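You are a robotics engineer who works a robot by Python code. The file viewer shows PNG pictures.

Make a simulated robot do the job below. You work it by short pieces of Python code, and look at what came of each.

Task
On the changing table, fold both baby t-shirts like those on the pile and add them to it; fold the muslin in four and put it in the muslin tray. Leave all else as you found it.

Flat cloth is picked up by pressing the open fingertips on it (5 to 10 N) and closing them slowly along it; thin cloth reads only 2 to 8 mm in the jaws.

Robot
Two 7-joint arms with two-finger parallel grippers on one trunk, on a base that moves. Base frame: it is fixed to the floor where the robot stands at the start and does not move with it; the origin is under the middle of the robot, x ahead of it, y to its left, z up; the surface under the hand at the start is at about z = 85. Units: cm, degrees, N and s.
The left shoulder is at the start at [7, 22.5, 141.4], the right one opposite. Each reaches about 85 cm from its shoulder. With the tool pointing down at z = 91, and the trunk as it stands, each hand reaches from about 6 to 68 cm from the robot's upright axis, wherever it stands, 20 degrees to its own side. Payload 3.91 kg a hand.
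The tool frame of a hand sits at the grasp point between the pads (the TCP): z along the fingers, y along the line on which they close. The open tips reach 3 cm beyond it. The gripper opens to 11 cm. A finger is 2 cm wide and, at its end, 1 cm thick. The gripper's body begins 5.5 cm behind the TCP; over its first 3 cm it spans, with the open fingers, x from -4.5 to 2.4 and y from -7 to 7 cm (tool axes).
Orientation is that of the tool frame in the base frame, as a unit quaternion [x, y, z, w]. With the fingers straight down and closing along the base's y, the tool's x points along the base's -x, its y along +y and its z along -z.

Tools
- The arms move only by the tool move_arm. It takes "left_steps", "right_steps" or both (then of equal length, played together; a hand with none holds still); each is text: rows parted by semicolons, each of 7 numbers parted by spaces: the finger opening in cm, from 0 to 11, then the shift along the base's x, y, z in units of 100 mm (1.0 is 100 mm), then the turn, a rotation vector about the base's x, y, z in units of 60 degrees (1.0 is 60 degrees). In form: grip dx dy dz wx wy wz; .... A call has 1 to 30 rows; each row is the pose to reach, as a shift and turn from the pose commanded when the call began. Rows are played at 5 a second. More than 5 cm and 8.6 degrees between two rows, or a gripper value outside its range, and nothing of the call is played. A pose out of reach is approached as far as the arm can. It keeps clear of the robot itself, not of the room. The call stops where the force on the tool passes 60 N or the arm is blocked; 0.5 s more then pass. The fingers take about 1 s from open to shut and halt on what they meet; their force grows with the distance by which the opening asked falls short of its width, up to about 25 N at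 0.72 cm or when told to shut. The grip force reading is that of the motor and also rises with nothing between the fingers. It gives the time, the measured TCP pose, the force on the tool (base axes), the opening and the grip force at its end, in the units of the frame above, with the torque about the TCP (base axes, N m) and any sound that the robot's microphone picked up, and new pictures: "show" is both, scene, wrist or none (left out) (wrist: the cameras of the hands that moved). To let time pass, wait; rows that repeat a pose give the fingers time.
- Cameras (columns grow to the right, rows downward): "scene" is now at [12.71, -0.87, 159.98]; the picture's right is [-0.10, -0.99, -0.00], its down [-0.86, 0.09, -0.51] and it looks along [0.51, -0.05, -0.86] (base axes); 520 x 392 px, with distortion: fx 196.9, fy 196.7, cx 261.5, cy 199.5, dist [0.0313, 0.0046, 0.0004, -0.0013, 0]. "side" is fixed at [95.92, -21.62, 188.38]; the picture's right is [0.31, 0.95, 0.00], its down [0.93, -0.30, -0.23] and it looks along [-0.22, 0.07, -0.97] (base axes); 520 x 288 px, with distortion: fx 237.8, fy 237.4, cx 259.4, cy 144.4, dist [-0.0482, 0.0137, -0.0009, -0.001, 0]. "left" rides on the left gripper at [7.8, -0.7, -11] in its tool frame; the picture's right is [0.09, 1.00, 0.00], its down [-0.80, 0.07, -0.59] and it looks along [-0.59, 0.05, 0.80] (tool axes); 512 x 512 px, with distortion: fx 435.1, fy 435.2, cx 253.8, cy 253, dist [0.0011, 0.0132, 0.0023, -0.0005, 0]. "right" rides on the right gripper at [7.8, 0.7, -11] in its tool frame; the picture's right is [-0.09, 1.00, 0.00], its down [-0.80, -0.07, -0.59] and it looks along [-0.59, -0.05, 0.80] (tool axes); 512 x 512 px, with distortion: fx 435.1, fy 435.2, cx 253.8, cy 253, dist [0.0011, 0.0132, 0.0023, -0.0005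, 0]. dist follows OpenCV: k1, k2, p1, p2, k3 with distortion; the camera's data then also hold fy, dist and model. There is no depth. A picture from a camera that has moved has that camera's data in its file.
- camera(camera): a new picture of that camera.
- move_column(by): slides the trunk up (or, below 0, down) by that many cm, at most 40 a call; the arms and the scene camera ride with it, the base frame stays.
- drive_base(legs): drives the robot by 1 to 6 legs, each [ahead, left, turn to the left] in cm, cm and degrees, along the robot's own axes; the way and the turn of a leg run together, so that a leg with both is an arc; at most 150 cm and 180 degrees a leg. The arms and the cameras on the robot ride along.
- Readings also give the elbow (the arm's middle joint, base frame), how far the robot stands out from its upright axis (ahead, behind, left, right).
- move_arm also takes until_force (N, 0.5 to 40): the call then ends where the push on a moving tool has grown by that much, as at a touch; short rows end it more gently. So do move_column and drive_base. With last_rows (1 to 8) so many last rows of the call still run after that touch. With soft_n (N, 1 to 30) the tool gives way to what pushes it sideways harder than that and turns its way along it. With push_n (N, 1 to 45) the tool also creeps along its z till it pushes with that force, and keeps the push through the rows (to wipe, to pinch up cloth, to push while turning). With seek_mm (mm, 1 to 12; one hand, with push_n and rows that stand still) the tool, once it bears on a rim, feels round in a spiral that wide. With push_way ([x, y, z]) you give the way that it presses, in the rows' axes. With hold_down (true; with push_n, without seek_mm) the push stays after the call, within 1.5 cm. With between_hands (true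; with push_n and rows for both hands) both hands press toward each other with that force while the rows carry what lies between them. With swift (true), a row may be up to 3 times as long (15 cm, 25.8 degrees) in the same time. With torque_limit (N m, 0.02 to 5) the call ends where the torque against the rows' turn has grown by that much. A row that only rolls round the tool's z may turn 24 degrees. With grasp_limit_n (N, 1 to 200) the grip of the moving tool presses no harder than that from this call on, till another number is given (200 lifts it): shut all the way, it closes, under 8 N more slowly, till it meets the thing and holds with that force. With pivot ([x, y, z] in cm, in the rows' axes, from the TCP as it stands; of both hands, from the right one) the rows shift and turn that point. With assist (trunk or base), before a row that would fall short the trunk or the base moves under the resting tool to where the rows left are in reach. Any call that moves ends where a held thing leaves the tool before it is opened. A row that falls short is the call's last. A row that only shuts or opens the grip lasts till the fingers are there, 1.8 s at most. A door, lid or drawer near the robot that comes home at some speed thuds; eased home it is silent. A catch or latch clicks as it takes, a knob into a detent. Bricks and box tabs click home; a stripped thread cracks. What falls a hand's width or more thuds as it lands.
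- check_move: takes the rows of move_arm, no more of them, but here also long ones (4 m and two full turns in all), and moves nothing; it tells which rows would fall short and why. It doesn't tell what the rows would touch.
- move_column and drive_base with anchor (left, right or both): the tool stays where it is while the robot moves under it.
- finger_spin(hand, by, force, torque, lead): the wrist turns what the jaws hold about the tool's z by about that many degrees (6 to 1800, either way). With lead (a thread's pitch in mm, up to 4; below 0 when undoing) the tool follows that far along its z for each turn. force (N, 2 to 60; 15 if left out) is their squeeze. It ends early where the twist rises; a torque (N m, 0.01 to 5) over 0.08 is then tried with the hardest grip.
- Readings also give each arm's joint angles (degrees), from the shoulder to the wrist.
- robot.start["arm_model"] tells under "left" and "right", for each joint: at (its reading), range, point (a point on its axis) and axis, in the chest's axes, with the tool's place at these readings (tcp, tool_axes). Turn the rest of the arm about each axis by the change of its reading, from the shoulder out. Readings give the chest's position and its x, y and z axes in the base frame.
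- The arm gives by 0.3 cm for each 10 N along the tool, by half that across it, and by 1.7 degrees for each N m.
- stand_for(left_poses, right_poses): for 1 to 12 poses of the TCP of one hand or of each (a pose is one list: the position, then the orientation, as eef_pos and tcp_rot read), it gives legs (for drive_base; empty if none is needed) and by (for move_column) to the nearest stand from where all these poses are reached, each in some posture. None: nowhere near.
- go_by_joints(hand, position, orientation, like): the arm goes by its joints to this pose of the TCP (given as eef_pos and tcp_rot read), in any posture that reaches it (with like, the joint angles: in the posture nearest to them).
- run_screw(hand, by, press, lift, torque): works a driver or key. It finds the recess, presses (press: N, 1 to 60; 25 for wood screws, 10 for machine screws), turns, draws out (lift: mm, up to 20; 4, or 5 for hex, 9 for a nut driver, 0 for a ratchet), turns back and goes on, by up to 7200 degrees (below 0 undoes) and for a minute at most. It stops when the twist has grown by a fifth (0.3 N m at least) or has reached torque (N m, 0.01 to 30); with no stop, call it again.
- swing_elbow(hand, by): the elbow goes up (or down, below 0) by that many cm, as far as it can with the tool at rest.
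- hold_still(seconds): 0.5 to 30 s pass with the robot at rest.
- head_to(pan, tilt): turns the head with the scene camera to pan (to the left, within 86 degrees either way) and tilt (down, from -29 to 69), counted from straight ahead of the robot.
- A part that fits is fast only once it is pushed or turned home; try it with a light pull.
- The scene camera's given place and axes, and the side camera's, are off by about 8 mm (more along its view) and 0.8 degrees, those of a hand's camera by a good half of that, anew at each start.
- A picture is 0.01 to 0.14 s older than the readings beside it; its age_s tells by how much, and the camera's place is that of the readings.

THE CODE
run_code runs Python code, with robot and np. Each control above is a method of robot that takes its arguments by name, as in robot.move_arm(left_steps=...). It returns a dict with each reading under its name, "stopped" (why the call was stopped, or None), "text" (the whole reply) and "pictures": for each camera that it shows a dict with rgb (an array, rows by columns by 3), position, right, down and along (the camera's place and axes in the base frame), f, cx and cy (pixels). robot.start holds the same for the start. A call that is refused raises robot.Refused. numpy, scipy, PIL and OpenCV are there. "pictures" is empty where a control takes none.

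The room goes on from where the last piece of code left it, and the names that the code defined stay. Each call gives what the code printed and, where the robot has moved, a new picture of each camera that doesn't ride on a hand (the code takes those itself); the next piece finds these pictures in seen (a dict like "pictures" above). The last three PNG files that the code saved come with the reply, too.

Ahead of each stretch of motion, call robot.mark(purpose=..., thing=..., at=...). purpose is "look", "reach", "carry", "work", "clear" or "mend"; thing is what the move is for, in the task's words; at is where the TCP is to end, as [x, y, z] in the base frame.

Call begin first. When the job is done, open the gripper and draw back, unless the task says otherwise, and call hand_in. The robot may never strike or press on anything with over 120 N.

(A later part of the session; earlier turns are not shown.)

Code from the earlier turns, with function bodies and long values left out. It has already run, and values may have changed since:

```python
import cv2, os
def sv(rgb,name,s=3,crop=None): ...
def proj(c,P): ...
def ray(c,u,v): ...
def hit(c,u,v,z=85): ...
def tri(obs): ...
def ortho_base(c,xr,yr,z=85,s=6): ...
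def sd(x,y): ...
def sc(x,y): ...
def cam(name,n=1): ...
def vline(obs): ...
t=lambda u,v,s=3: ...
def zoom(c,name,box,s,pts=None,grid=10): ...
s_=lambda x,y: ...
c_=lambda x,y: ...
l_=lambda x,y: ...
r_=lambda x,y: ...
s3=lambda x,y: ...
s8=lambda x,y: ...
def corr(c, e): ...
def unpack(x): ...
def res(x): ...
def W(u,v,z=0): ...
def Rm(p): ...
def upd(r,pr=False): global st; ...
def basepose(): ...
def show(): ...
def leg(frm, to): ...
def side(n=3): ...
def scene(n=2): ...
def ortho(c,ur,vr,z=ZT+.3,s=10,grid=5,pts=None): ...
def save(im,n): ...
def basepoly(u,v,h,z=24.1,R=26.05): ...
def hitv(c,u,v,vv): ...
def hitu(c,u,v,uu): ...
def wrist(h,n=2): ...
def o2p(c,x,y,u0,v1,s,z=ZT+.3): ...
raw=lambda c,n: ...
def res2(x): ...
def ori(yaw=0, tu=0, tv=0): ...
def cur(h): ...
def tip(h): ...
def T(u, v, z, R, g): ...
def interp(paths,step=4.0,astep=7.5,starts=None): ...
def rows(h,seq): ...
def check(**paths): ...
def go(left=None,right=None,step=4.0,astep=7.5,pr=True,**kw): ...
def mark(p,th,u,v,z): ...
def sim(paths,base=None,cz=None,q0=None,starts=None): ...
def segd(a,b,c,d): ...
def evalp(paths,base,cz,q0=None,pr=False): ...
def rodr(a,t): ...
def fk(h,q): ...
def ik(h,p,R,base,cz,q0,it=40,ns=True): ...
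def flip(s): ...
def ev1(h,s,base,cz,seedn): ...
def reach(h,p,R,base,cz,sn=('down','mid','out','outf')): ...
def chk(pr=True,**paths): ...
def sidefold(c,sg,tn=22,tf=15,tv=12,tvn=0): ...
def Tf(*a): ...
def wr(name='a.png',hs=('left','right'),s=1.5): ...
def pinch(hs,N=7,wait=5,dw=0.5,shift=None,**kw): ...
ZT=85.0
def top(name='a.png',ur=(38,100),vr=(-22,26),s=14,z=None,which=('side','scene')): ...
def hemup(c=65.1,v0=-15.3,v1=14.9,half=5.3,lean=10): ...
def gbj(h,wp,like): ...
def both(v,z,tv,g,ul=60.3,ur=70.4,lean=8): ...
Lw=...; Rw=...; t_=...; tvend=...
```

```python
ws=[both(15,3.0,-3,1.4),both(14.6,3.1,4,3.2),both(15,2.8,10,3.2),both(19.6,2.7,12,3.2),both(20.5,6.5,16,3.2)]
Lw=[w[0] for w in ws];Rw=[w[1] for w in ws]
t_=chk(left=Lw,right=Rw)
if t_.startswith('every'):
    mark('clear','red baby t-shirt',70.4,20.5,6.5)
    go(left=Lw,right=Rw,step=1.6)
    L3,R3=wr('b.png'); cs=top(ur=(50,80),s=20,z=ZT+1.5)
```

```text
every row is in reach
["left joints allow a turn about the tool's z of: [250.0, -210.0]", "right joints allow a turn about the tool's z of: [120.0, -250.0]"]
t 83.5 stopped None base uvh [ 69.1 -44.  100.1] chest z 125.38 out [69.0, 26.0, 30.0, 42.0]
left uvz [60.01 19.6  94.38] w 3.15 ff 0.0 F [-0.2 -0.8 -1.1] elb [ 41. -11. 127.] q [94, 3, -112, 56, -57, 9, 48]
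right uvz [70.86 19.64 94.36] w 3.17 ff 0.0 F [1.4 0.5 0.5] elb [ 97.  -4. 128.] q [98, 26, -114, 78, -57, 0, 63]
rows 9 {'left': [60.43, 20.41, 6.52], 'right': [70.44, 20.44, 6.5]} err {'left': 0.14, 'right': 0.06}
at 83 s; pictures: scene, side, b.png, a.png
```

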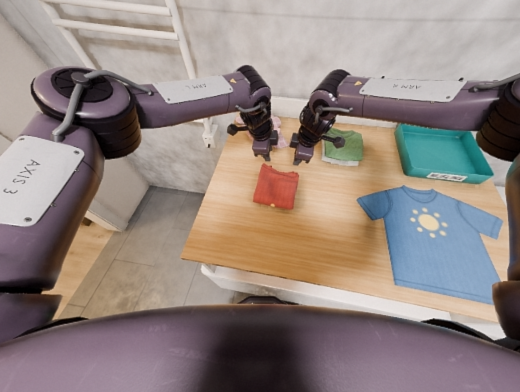

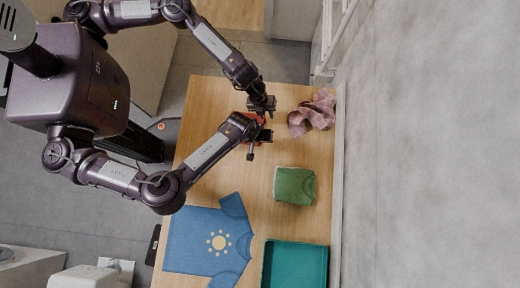

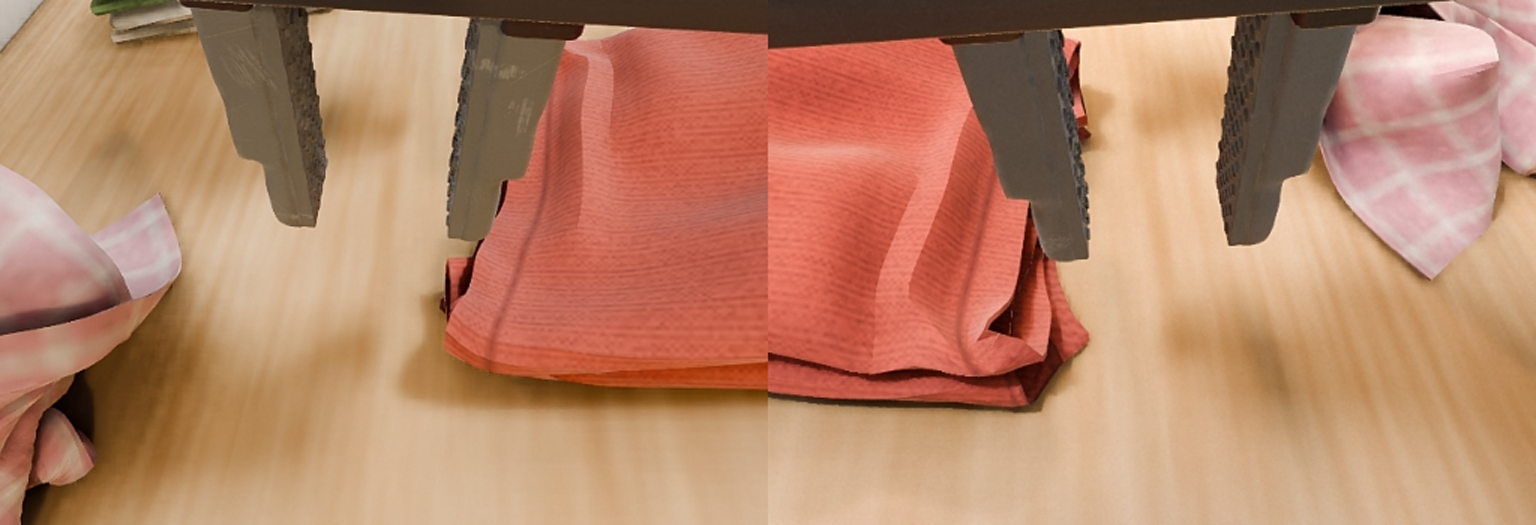

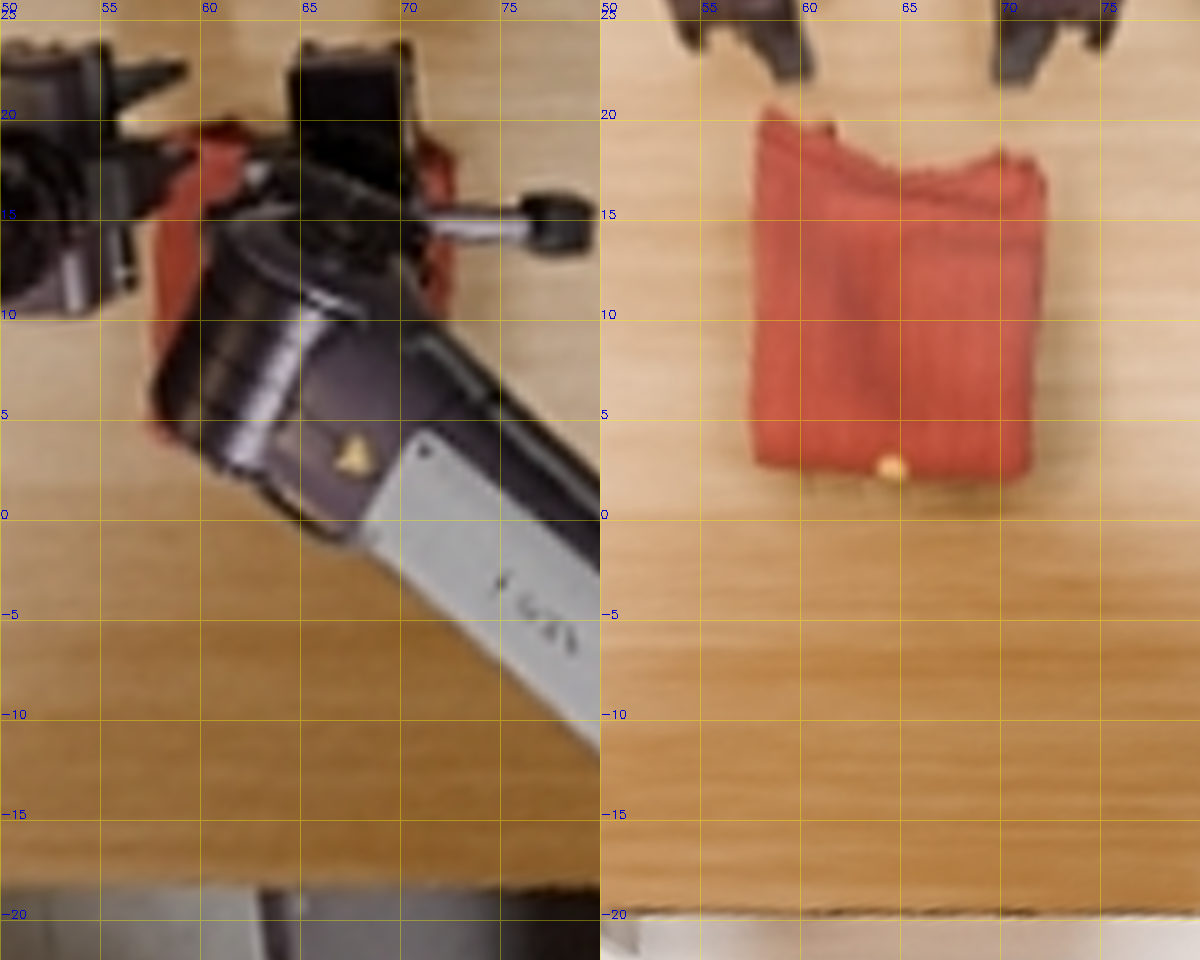

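```python
Lw=[T(55,12,10,ori(-90,8,10),3.2),T(47,-2,13,ori(-80,8,5),3.2)]
Rw=[T(68,9,7,ori(90,-4,12),4.2),T(64.7,3.6,4.0,ori(90,0,9),4.2)]
car=[T(64.7,3.7,.6,ori(90,0,9),5),T(64.7,10,12,ori(90,0,9),0),T(67,15,20,ori(115,0,10),0),T(78,27,24,ori(200,0,20),0),T(88.2,43,20,ori(270,0,32),0),T(88.2,37,13,ori(270,0,32),0),T(88.2,30,5.5,ori(270,0,30),0),T(88.2,25,6,ori(270,0,10),0)]
t_=chk(left=Lw,right=Rw); chk(right=Rw+car)
if t_.startswith('every'):
    mark('reach','red baby t-shirt',64.7,3.6,4)
    go(left=Lw,right=Rw,step=3.5)
    R3,=wr('b.png',hs=('right',),s=2); cs=top(ur=(50,100),vr=(-5,50),s=14,z=ZT+1.5)
    save(ortho(R3,(54,76),(-4,14),z=ZT+.9,s=35,grid=2),'c.png')
```

```text
every row is in reach
right hand would fall short: row 5, 6, 7 (row 5: the arm would meet the other arm; short by 8.2 cm and 22.0 degrees; another posture of the arm reaches the last pose; with assist the robot looks for a place from which the rows are in reach)
["left joints allow a turn about the tool's z of: [250.0, -100.0]", "right joints allow a turn about the tool's z of: [80.0, -280.0]"]
t 86.4 stopped None base uvh [ 69.1 -44.  100.1] chest z 125.43 out [52.0, 26.0, 50.0, 36.0]
left uvz [ 46.48  -2.2  100.97] w 3.15 ff 0.1 F [-0.7 -1.9 -0.2] elb [ 22. -24. 131.] q [107, 47, -107, 114, -72, 8, 68]
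right uvz [64.61  3.11 91.94] w 4.19 ff 0.1 F [ 1.3 -0.4  2.4] elb [ 92.  -3. 128.] q [96, 17, -110, 97, -71, -6, 90]
rows 9 {'left': [46.89, -1.94, 13.01], 'right': [64.62, 3.59, 3.98]} err {'left': 0.12, 'right': 0.09}
at 86 s; pictures: scene, side, b.png, a.png, c.png
```

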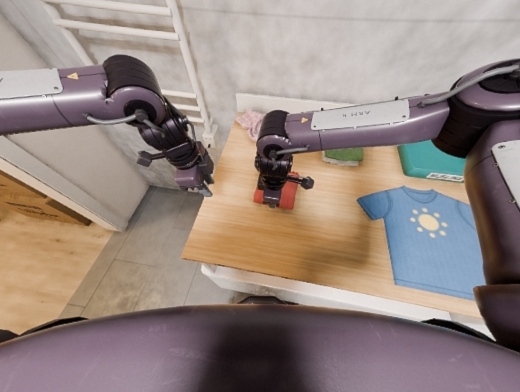

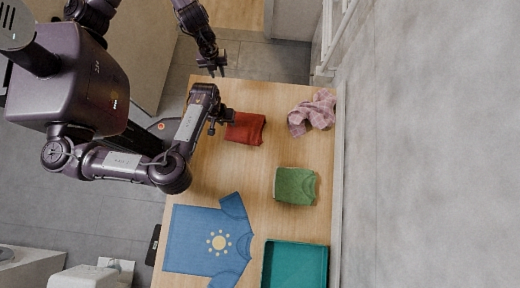

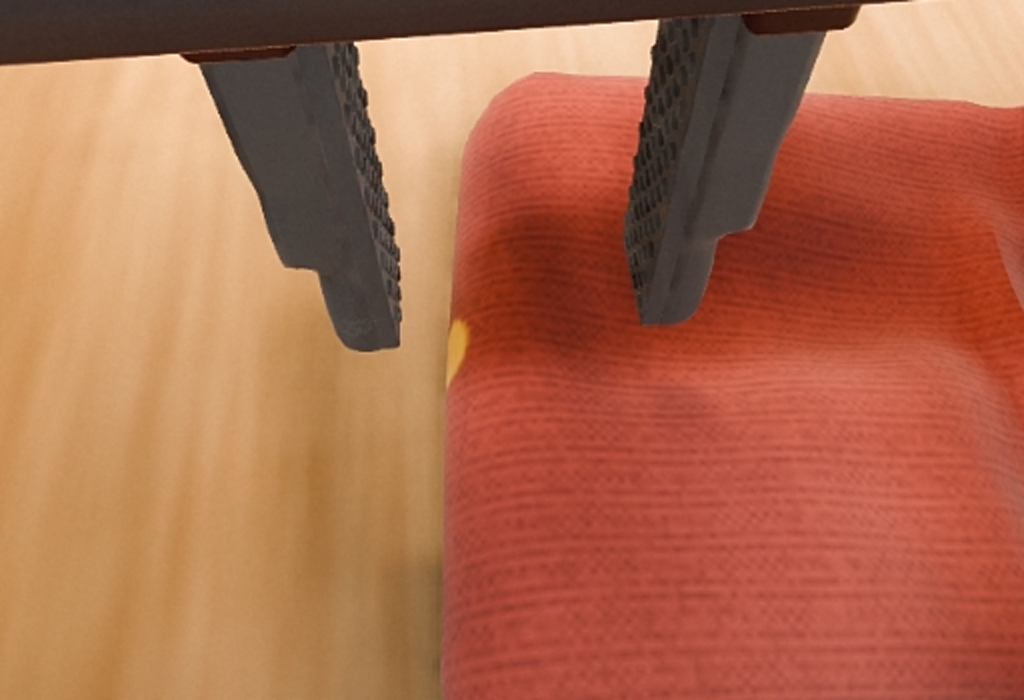

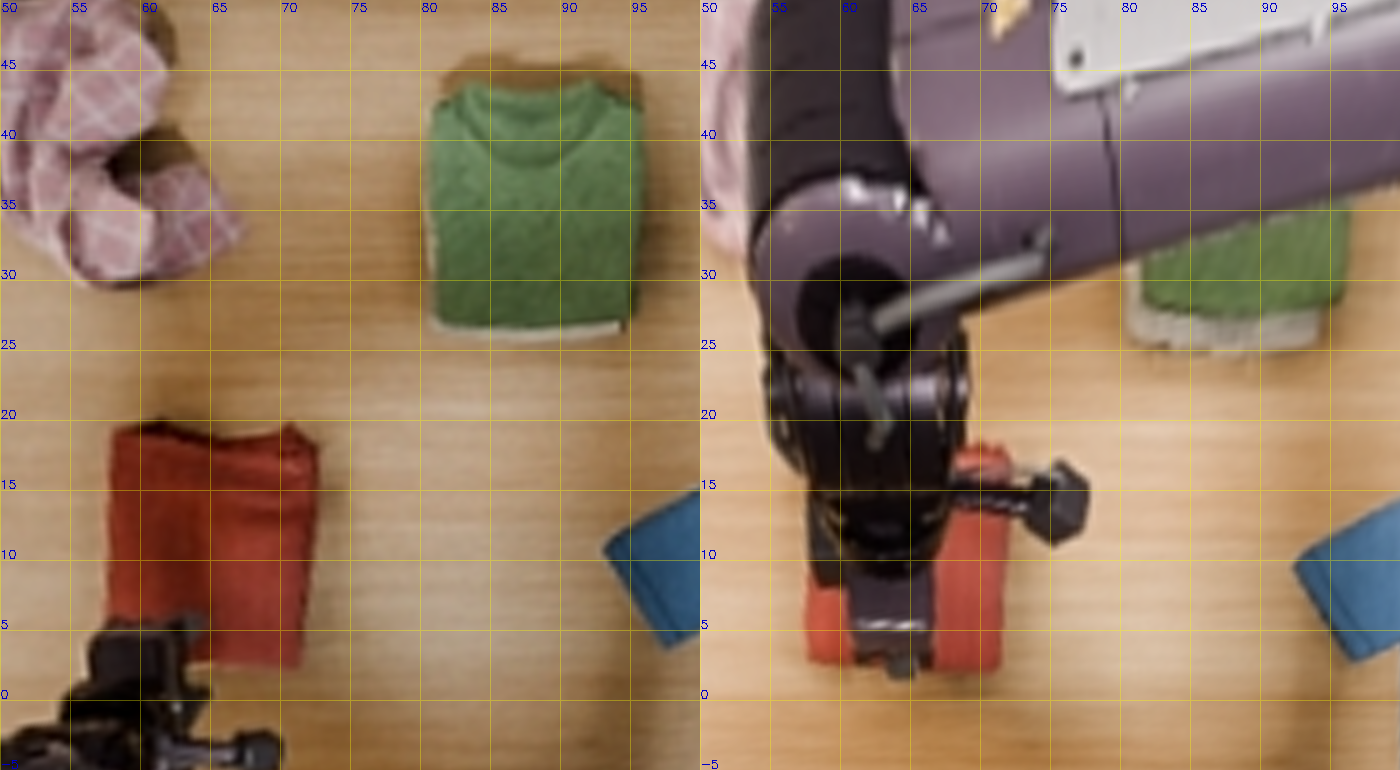

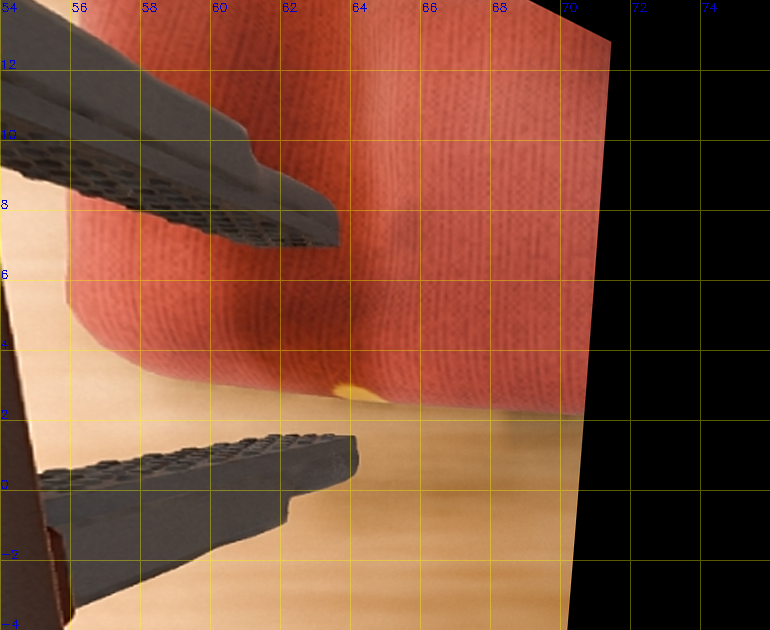

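```python
mark('reach','red baby t-shirt',64.7,3.9,.5)
go(right=[T(64.7,3.9,1.1,ori(87,0,8),4.2)],step=1.5,pr=False)
pinch(['right'],wait=4,dw=0.4,shift={'right':[0.08,1.55,0]})
R3,=wr('b.png',hs=('right',),s=2)
chk(right=[T(65,11,12,ori(90,0,9),0)]+car[2:])
```

```text
["right joints allow a turn about the tool's z of: [90.0, -280.0]"]
["right joints allow a turn about the tool's z of: [90.0, -280.0]"]
t 91.0 stopped None base uvh [ 69.1 -44.  100.1] chest z 125.43 out [54.0, 26.0, 50.0, 36.0]
left uvz [ 46.47  -2.25 100.98] w 3.15 ff 0.1 F [-0.6 -1.5  0. ] elb [ 22. -24. 131.] q [107, 47, -107, 114, -72, 8, 68]
right uvz [64.79  5.   88.83] w 0.87 ff 17.2 F [ 0.4 -2.9  5.8] elb [ 91.  -3. 126.] q [92, 16, -112, 90, -68, -7, 88]
{'right': [64.78, 5.43, 0.86]}
right hand would fall short: row 4, 7 (row 4: joint 7 at its end (1 is at the shoulder); short by 1.9 cm and 28.0 degrees; another posture of the arm reaches the last pose; with assist the robot looks for a place from which the rows are in reach)
at 92 s; pictures: scene, side, b.png
```

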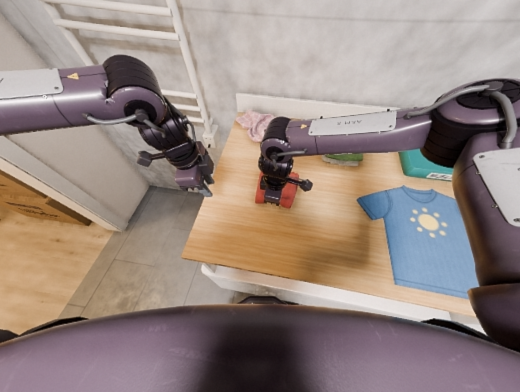

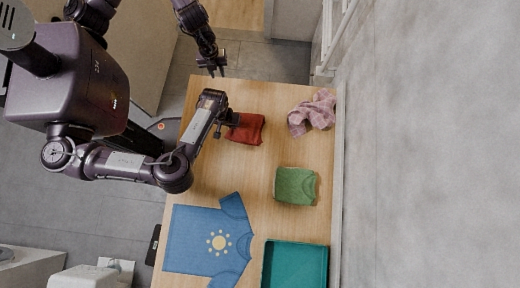

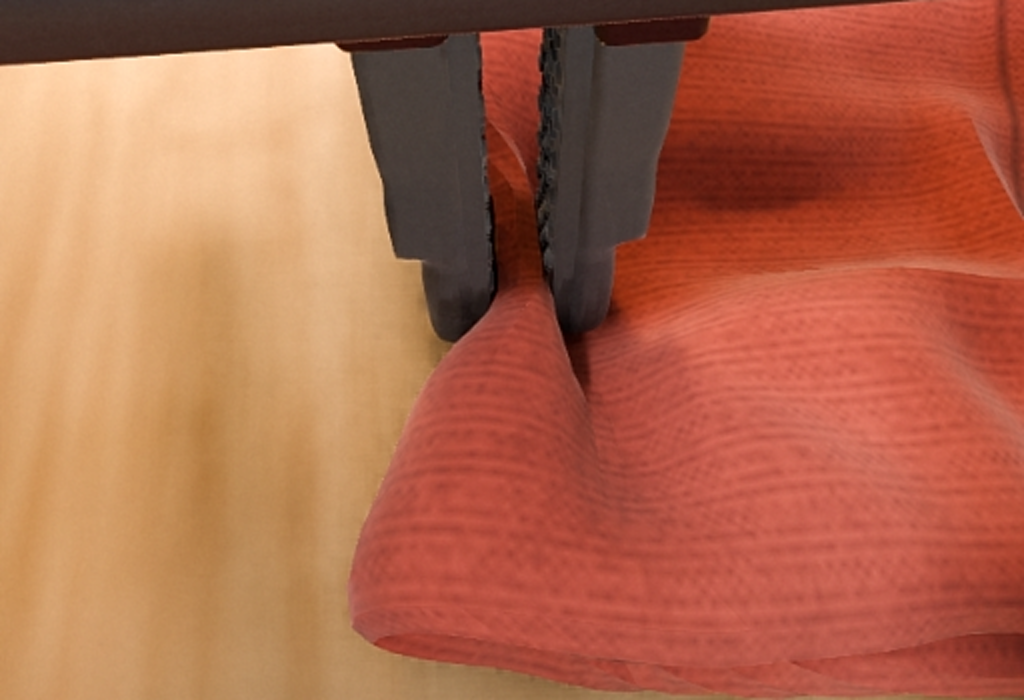

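```python
lift=[T(65,11,12,ori(90,0,9),0),T(67,15,20,ori(90,0,10),0)]
for tl in (25,30,38,45):
    for sgn in (1,-1):
        y=lambda f:90+sgn*180*f
        if sgn>0: pth=[T(74,20,23,ori(y(.5),0,12),0),T(84,28,23,ori(y(1),0,20),0)]
        else: pth=[T(82,30,23,ori(y(.1),0,tl),0),T(87,39,23,ori(y(.55),0,tl),0)]
        pth+=[T(88.2,43,19,ori(y(1),0,tl),0),T(88.2,37,13,ori(y(1),0,tl),0),T(88.2,30,5.5,ori(y(1),0,tl),0),T(88.2,25,6,ori(y(1),0,tl),0)]
        print(tl,sgn,end=' ');chk(right=lift+pth)
```

```text
25 1 right hand would fall short: row 4, 5, 6 (row 4: joint 5, 7 at its end (1 is at the shoulder); short by 1.9 cm and 44.0 degrees; another posture of the arm reaches the last pose; with assist the robot looks for a place from which the rows are in reach)
25 -1 right hand would fall short: row 5, 6, 7 (row 5: joint 3 at its end (1 is at the shoulder); short by 5.1 cm and 70.0 degrees; another posture of the arm reaches the last pose; with assist the robot looks for a place from which the rows are in reach)
30 1 right hand would fall short: row 4, 5 (row 4: joint 5, 7 at its end (1 is at the shoulder); short by 1.9 cm and 44.0 degrees; another posture of the arm reaches the last pose; with assist the robot looks for a place from which the rows are in reach)
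30 -1 right hand would fall short: row 5, 6 (row 5: joint 4, 7 at its end (1 is at the shoulder); short by 2.9 cm and 39.0 degrees; another posture of the arm reaches the last pose; with assist the robot looks for a place from which the rows are in reach)
38 1 right hand would fall short: row 4, 5 (row 4: joint 5, 7 at its end (1 is at the shoulder); short by 1.9 cm and 44.0 degrees; another posture of the arm reaches the last pose; with assist the robot looks for a place from which the rows are in reach)
38 -1 every row is in reach
45 1 right hand would fall short: row 4, 5 (row 4: joint 5, 7 at its end (1 is at the shoulder); short by 1.9 cm and 44.0 degrees; another posture of the arm reaches the last pose; with assist the robot looks for a place from which the rows are in reach)
45 -1 every row is in reach
at 94 s; pictures: scene, side
```

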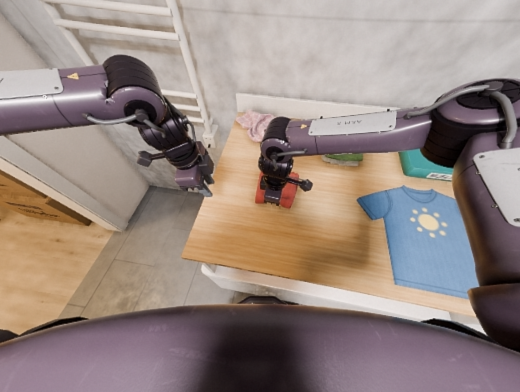

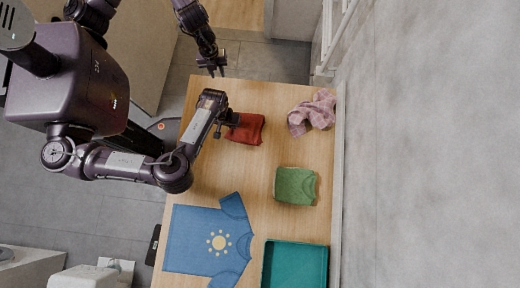

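```python
tl=38
end=[T(88.2,43,19,ori(-90,0,tl),0),T(88.2,37,13,ori(-90,0,35),0),T(88.2,30,5.5,ori(-90,0,30),0),T(88.2,25,6,ori(-90,0,20),0)]
lift=[T(65,11,12,ori(88,0,9),0),T(68,16,21,ori(80,0,10),0)]
for a in ([T(77,22,23,ori(40,0,12),0),T(84,26,23,ori(-30,0,14),0),T(88,31,23,ori(-90,0,20),0)],
          [T(78,26,24,ori(60,0,16),0),T(84,29,24,ori(-15,0,18),0),T(88,33,23,ori(-90,0,24),0)],
          [T(80,29,24,ori(70,0,20),0),T(85,32,24,ori(-10,0,22),0),T(88,35,23,ori(-90,0,27),0)]):
    chk(right=lift+a+end)
```

```text
right hand would fall short: row 5, 6 (row 5: joint 5, 7 at its end (1 is at the shoulder); short by 3.8 cm and 39.0 degrees; another posture of the arm reaches the last pose; with assist the robot looks for a place from which the rows are in reach)
right hand would fall short: row 5 (row 5: joint 5, 7 at its end (1 is at the shoulder); short by 2.1 cm and 30.0 degrees; another posture of the arm reaches the last pose; with assist the robot looks for a place from which the rows are in reach)
every row is in reach
at 94 s; pictures: scene, side
```

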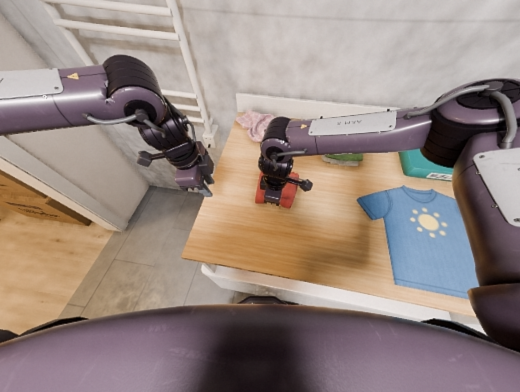

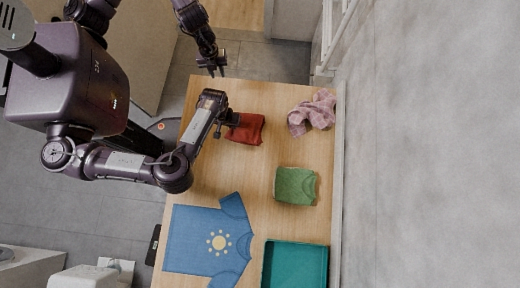

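```python
mark('carry','red baby t-shirt',88.2,30,5.5)
go(right=[T(64.9,7,6,ori(87,0,9),0)]+lift,step=2.5)
R3,=wr('b.png',hs=('right',),s=2)
C3=scene(3); S3=side(3)
def zoomat(c,p,name=None,half=45,s=8,pts=None):
    uv=proj(c,W(*p)); H,Wd=c['rgb'].shape[:2]
    x0=int(np.clip(uv[0]-half,0,Wd-2*half)); y0=int(np.clip(uv[1]-half,0,H-2*half))
    return zoom(c,name,(x0,y0,x0+2*half,y0+2*half),s,pts=None if pts is None else [proj(c,W(*q)) for q in pts])
save(np.hstack([zoomat(C3,tip('right')-[0,0,7]),zoomat(S3,tip('right')-[0,0,7])]),'a.png')
```

```text
["right joints allow a turn about the tool's z of: [90.0, -270.0]"]
t 96.6 stopped None base uvh [ 69.1 -44.  100.1] chest z 125.36 out [64.0, 26.0, 50.0, 36.0]
left uvz [ 46.5   -2.26 100.98] w 3.15 ff 0.0 F [-0.  -2.1  0.9] elb [ 22. -24. 131.] q [107, 47, -107, 114, -72, 8, 68]
right uvz [ 68.04  15.55 108.75] w 0.85 ff 16.4 F [-0.5 -0.3 -0.6] elb [ 91.  -7. 139.] q [120, 15, -119, 79, -72, 22, 82]
rows 11 {'right': [68.05, 16.07, 20.79]} err {'right': 0.22}
at 98 s; pictures: scene, side, b.png, a.png
```

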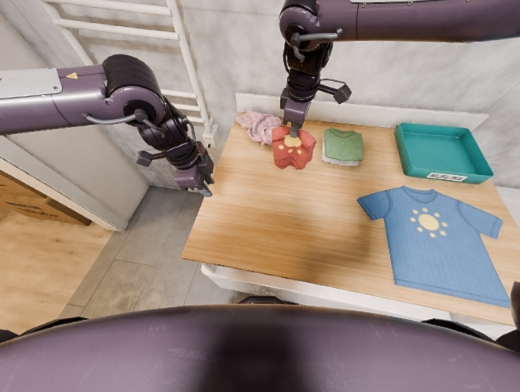

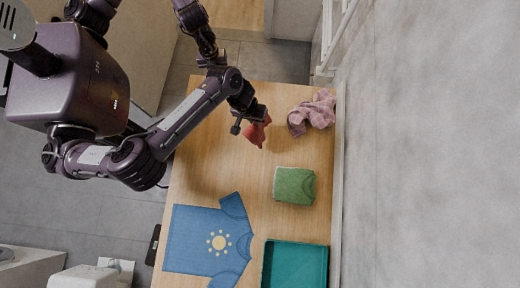

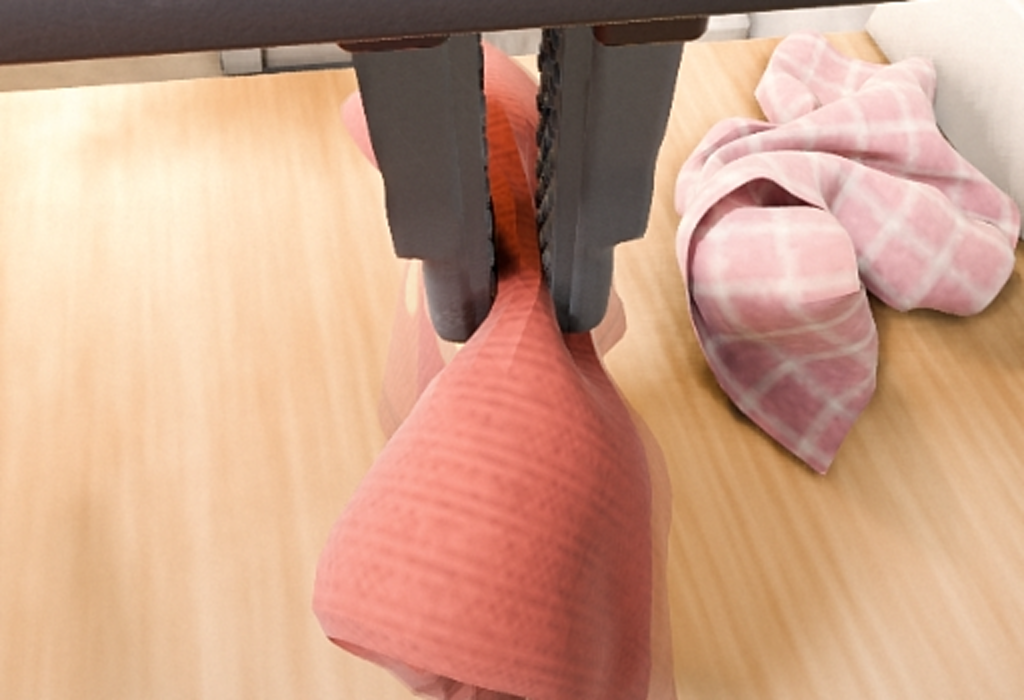

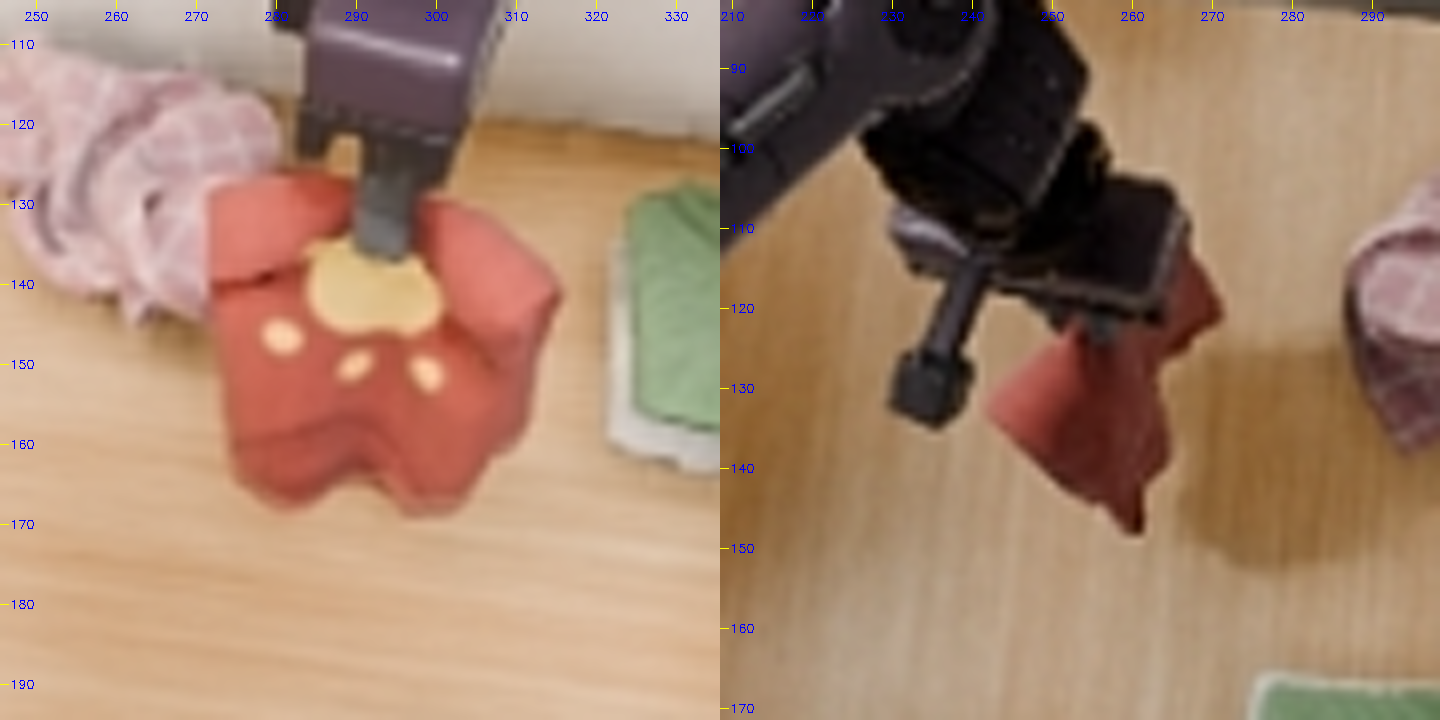

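```python
a=[T(80,29,24,ori(70,0,20),0),T(85,32,24,ori(-10,0,22),0),T(88,35,23,ori(-90,0,27),0),T(88.2,42,20,ori(-90,0,38),0)]
t_=chk(right=a+end[1:])
if t_.startswith('every'):
    go(right=a,step=2.5,astep=8)
    C3=scene(1); S3=side(1); R3=wrist('right',1)
    save(np.hstack([zoomat(C3,tip('right')-[0,0,7]),zoomat(S3,tip('right')-[0,0,7])]),'a.png'); save(cv2.resize(R3['rgb'][:350][::-1,::-1],None,fx=2,fy=2),'b.png')
```

```text
every row is in reach
["right joints allow a turn about the tool's z of: [170.0, -360.0]"]
["right joints allow a turn about the tool's z of: [230.0, -360.0]"]
t 106.2 stopped None base uvh [ 69.1 -44.  100.1] chest z 125.44 out [83.0, 26.0, 50.0, 42.0]
left uvz [ 46.59  -2.23 100.98] w 3.15 ff 0.0 F [-0.5  0.6  0.6] elb [ 22. -24. 131.] q [107, 47, -107, 114, -72, 8, 68]
right uvz [ 88.2   40.21 107.44] w 0.44 ff 25.1 F [ 0.2 -1.7  3. ] elb [ 96.  -5. 117.] q [70, 22, -22, 41, -48, -57, 150]
rows 33 {'right': [88.21, 42.06, 20.08]} err {'right': 0.09}
at 107 s; pictures: scene, side, a.png, b.png
```

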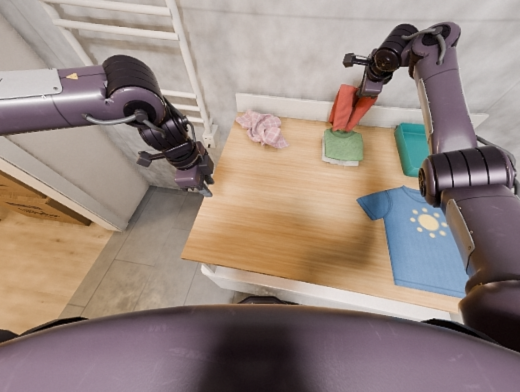

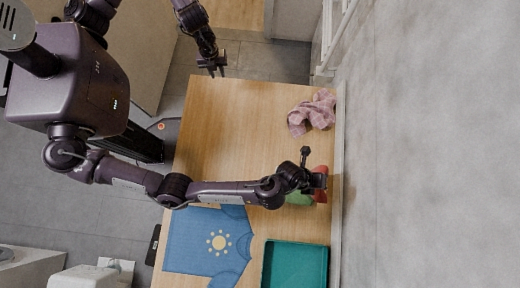

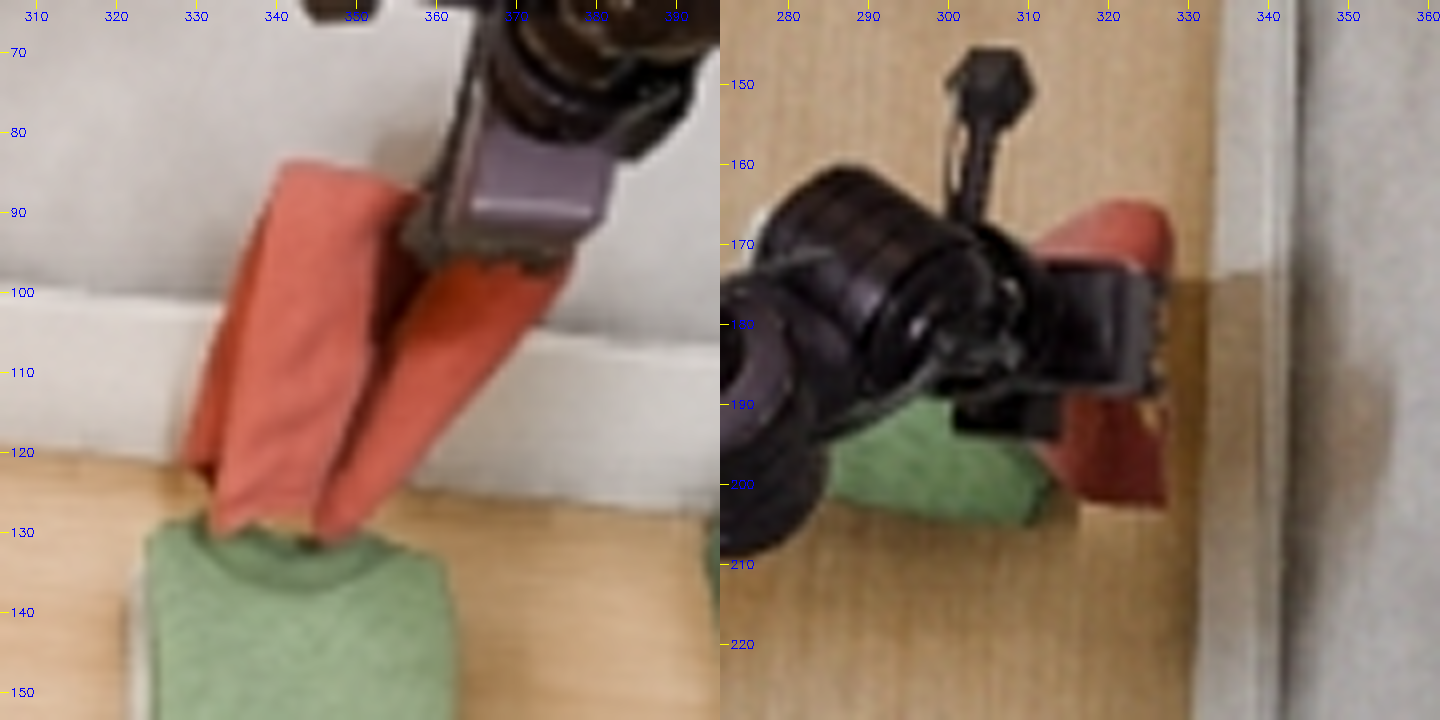

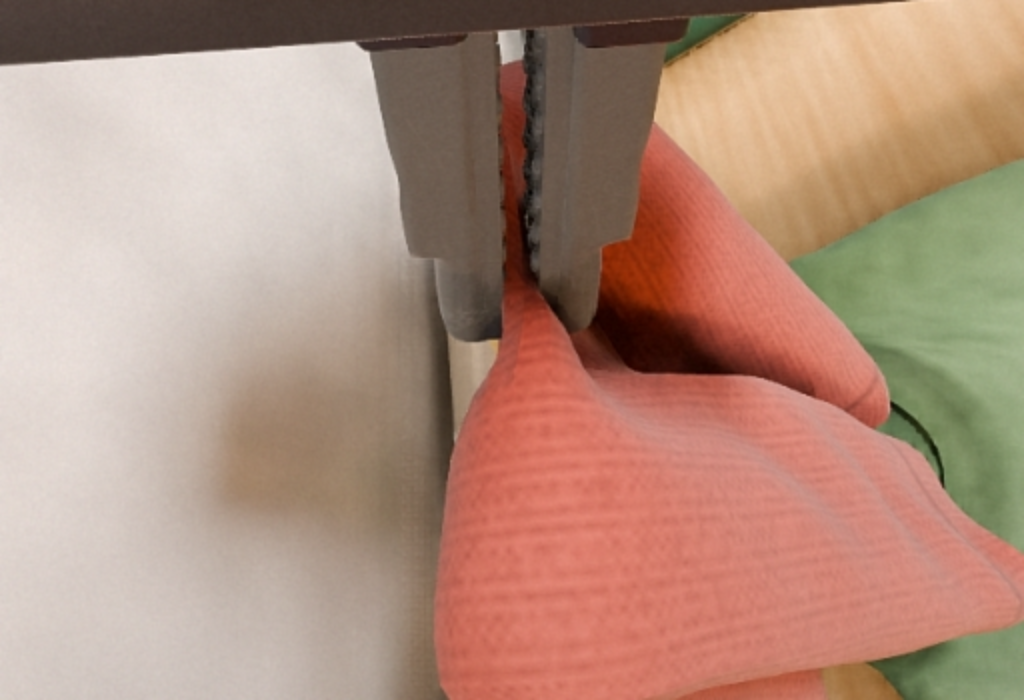

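```python
C3=scene(4); S3=side(3); R3=wrist('right',1)
save(np.hstack([zoomat(C3,tip('right')-[0,0,7],half=40,s=10),zoomat(S3,tip('right')-[0,0,7],half=40,s=10)]),'a.png'); save(cv2.resize(R3['rgb'][:350][::-1,::-1],None,fx=2,fy=2),'b.png')
for p in [(332,130),(347,131),(329,122),(341,84),(377,96)]: print(hitv(C3,*p,41).round(1))
```

```text
[83.8 41.  89.1]
[89.7 41.  89.4]
[81.5 41.  92.7]
[ 81.2  41.  107.3]
[ 94.1  41.  104.3]
at 108 s; pictures: a.png, b.png
```

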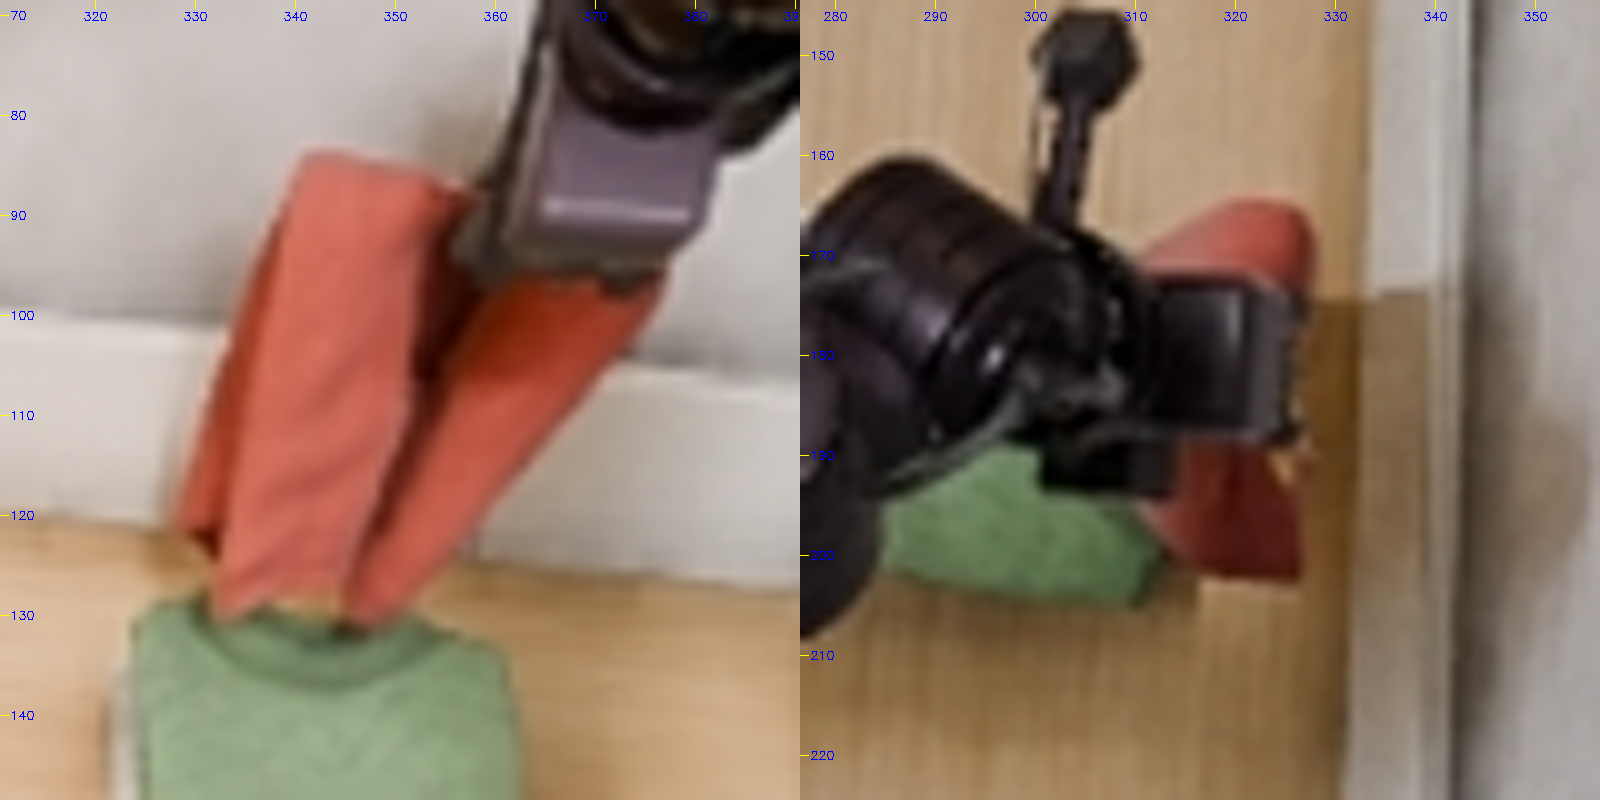

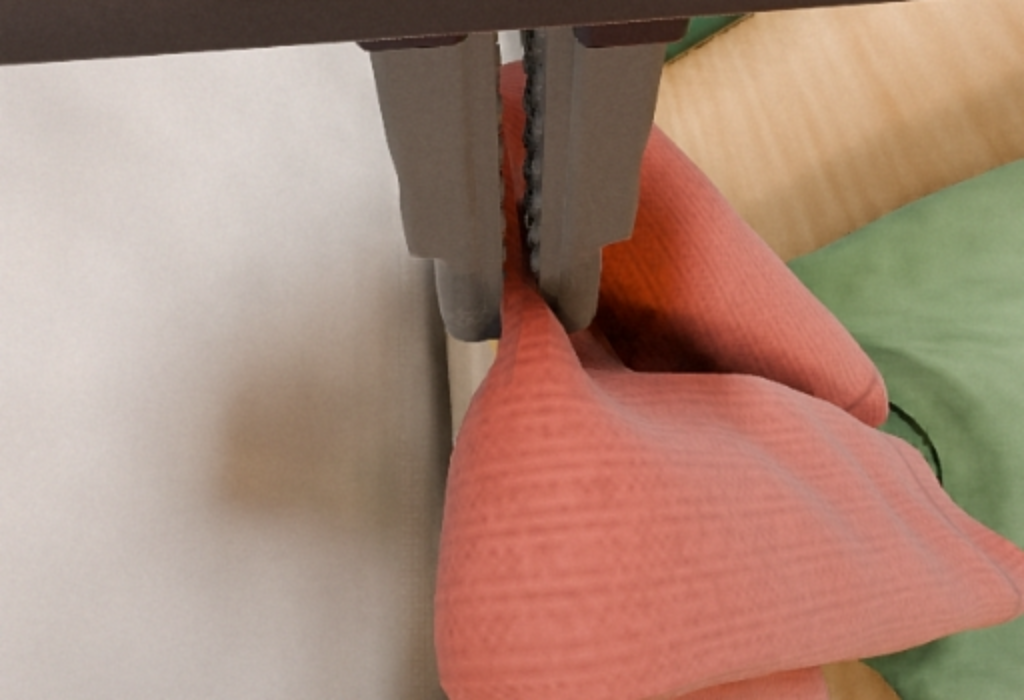

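```python
a=[T(86,33,22,ori(-90,0,20),0),T(80,20,19,ori(-90,0,-4),0)]
lay=[T(80,18,14,ori(-90,0,-4),0),T(80,10,8,ori(-90,0,0),0),T(80,3,2.5,ori(-90,0,15),0),T(80,-2,2.5,ori(-90,0,0),0)]
t_=chk(right=a+lay)
```

```text
right hand would fall short: row 2, 3, 4, 5 (row 2: joint 6 at its end (1 is at the shoulder); short by 6.6 cm and 12.0 degrees; another posture of the arm reaches the last pose; with assist the robot looks for a place from which the rows are in reach)
at 108 s; pictures: scene, side
```

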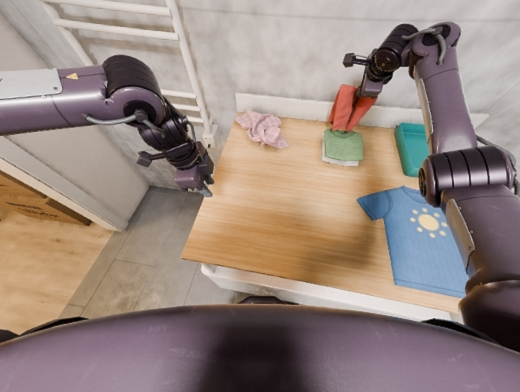

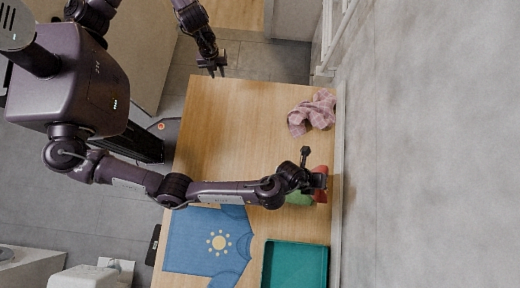

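```python
for tv in (4,8,12):
    a=[T(86,33,21,ori(-90,0,22),0),T(80,21,17.5,ori(-90,0,tv),0)]
    lay=[T(80,18,14,ori(-90,0,tv),0),T(80,10,8,ori(-90,0,tv),0),T(80,3,2.5,ori(-90,0,15),0),T(80,-2,2.5,ori(-90,0,0),0)]
    t_=chk(right=a+lay)
a=[T(86,33,22,ori(-90,0,20),0),T(80,20,19,ori(-90,0,-4),0)]
lay=[T(80,18,14,ori(-90,0,-4),0),T(80,10,8,ori(-90,0,0),0),T(80,3,2.5,ori(-90,0,15),0),T(80,-2,2.5,ori(-90,0,0),0)]
sim({'right':a+lay},cz=137)
```

```text
right hand would fall short: row 2, 3, 4, 5 (row 2: joint 6 at its end (1 is at the shoulder); short by 3.2 cm and 5.0 degrees; another posture of the arm reaches the last pose; with assist the robot looks for a place from which the rows are in reach)
right hand would fall short: row 2, 3, 4 (row 2: joint 6 at its end (1 is at the shoulder); short by 2.2 cm and 3.0 degrees; another posture of the arm reaches the last pose; with assist the robot looks for a place from which the rows are in reach)
right hand would fall short: row 2 (row 2: joint 6 at its end (1 is at the shoulder); short by 0.7 cm and 1.0 degrees; another posture of the arm reaches the last pose; with assist the robot looks for a place from which the rows are in reach)
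r [ 86.  32. 110.] err 0.0 [ 56  14  -2  47 -55 -79 147] elb [ 93.  -7. 123.] wr [ 86.  25. 128.]
r [ 80.  20. 107.] err 1.6 [  39   -1    0   69    0 -110  100] elb [ 86. -13. 115.] wr [ 80.  21. 125.]
r [ 80.  18. 102.] err 0.0 [  34    0   -2   71    7 -109   95] elb [ 87. -15. 113.] wr [ 80.  20. 121.]
r [80. 10. 96.] err 0.0 [  14    2   -7   90   14 -104   94] elb [ 89. -24. 108.] wr [ 80.  10. 115.]
r [80.  2. 90.] err 0.0 [-10   7 -15 107  19 -81  97] elb [ 93. -36. 107.] wr [ 80.  -3. 109.]
r [80. -2. 90.] err 0.0 [ -9   4 -13 107  17 -97  96] elb [ 92. -36. 107.] wr [ 80.  -2. 109.]
at 108 s; pictures: scene, side
```

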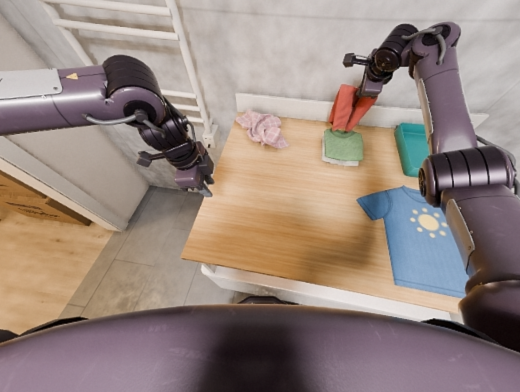

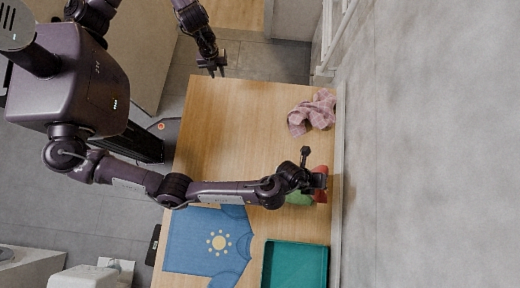

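```python
mark('mend','red baby t-shirt',80,19,18.5)
upd(robot.move_column(by=12),1)
a=[T(85,30,25,ori(-90,0,20),0),T(80,19,18.5,ori(-90,0,0),0)]
t_=chk(right=a+lay[1:])
if t_.startswith('every'):
    go(right=a,step=2.5,astep=6)
    C3=scene(1); S3=side(1); R3=wrist('right',1)
    save(np.hstack([zoomat(C3,tip('right')-[0,0,7],half=40,s=10),zoomat(S3,tip('right')-[0,0,7],half=40,s=10)]),'a.png'); save(cv2.resize(R3['rgb'][:350][::-1,::-1],None,fx=2,fy=2),'b.png')
```

```text
t 109.8 stopped None base uvh [ 69.1 -44.  100.1] chest z 137.2 out [83.0, 26.0, 50.0, 42.0]
left uvz [ 46.58  -2.21 112.87] w 3.15 ff 0.1 F [ 0.5 -2.1 -0.3] elb [ 22. -24. 143.] q [108, 47, -107, 115, -72, 9, 68]
right uvz [ 88.19  40.22 119.31] w 0.44 ff 25.4 F [ 0.5 -1.3  1.6] elb [ 96.  -5. 129.] q [70, 22, -23, 41, -48, -57, 151]
every row is in reach
["right joints allow a turn about the tool's z of: [100.0, -80.0]"]
t 113.5 stopped None base uvh [ 69.1 -44.  100.1] chest z 137.38 out [66.0, 26.0, 50.0, 31.0]
left uvz [ 46.52  -2.22 112.96] w 3.15 ff 0.1 F [0.9 0.1 0.5] elb [ 22. -24. 143.] q [107, 47, -108, 114, -71, 9, 68]
right uvz [ 80.08  18.98 106.57] w 0.41 ff 25.0 F [0.  0.1 1.2] elb [ 83. -14. 115.] q [38, -9, 18, 74, -44, -116, 131]
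rows 12 {'right': [80.07, 18.98, 18.57]} err {'right': 0.11}
at 114 s; pictures: scene, side, a.png, b.png
```

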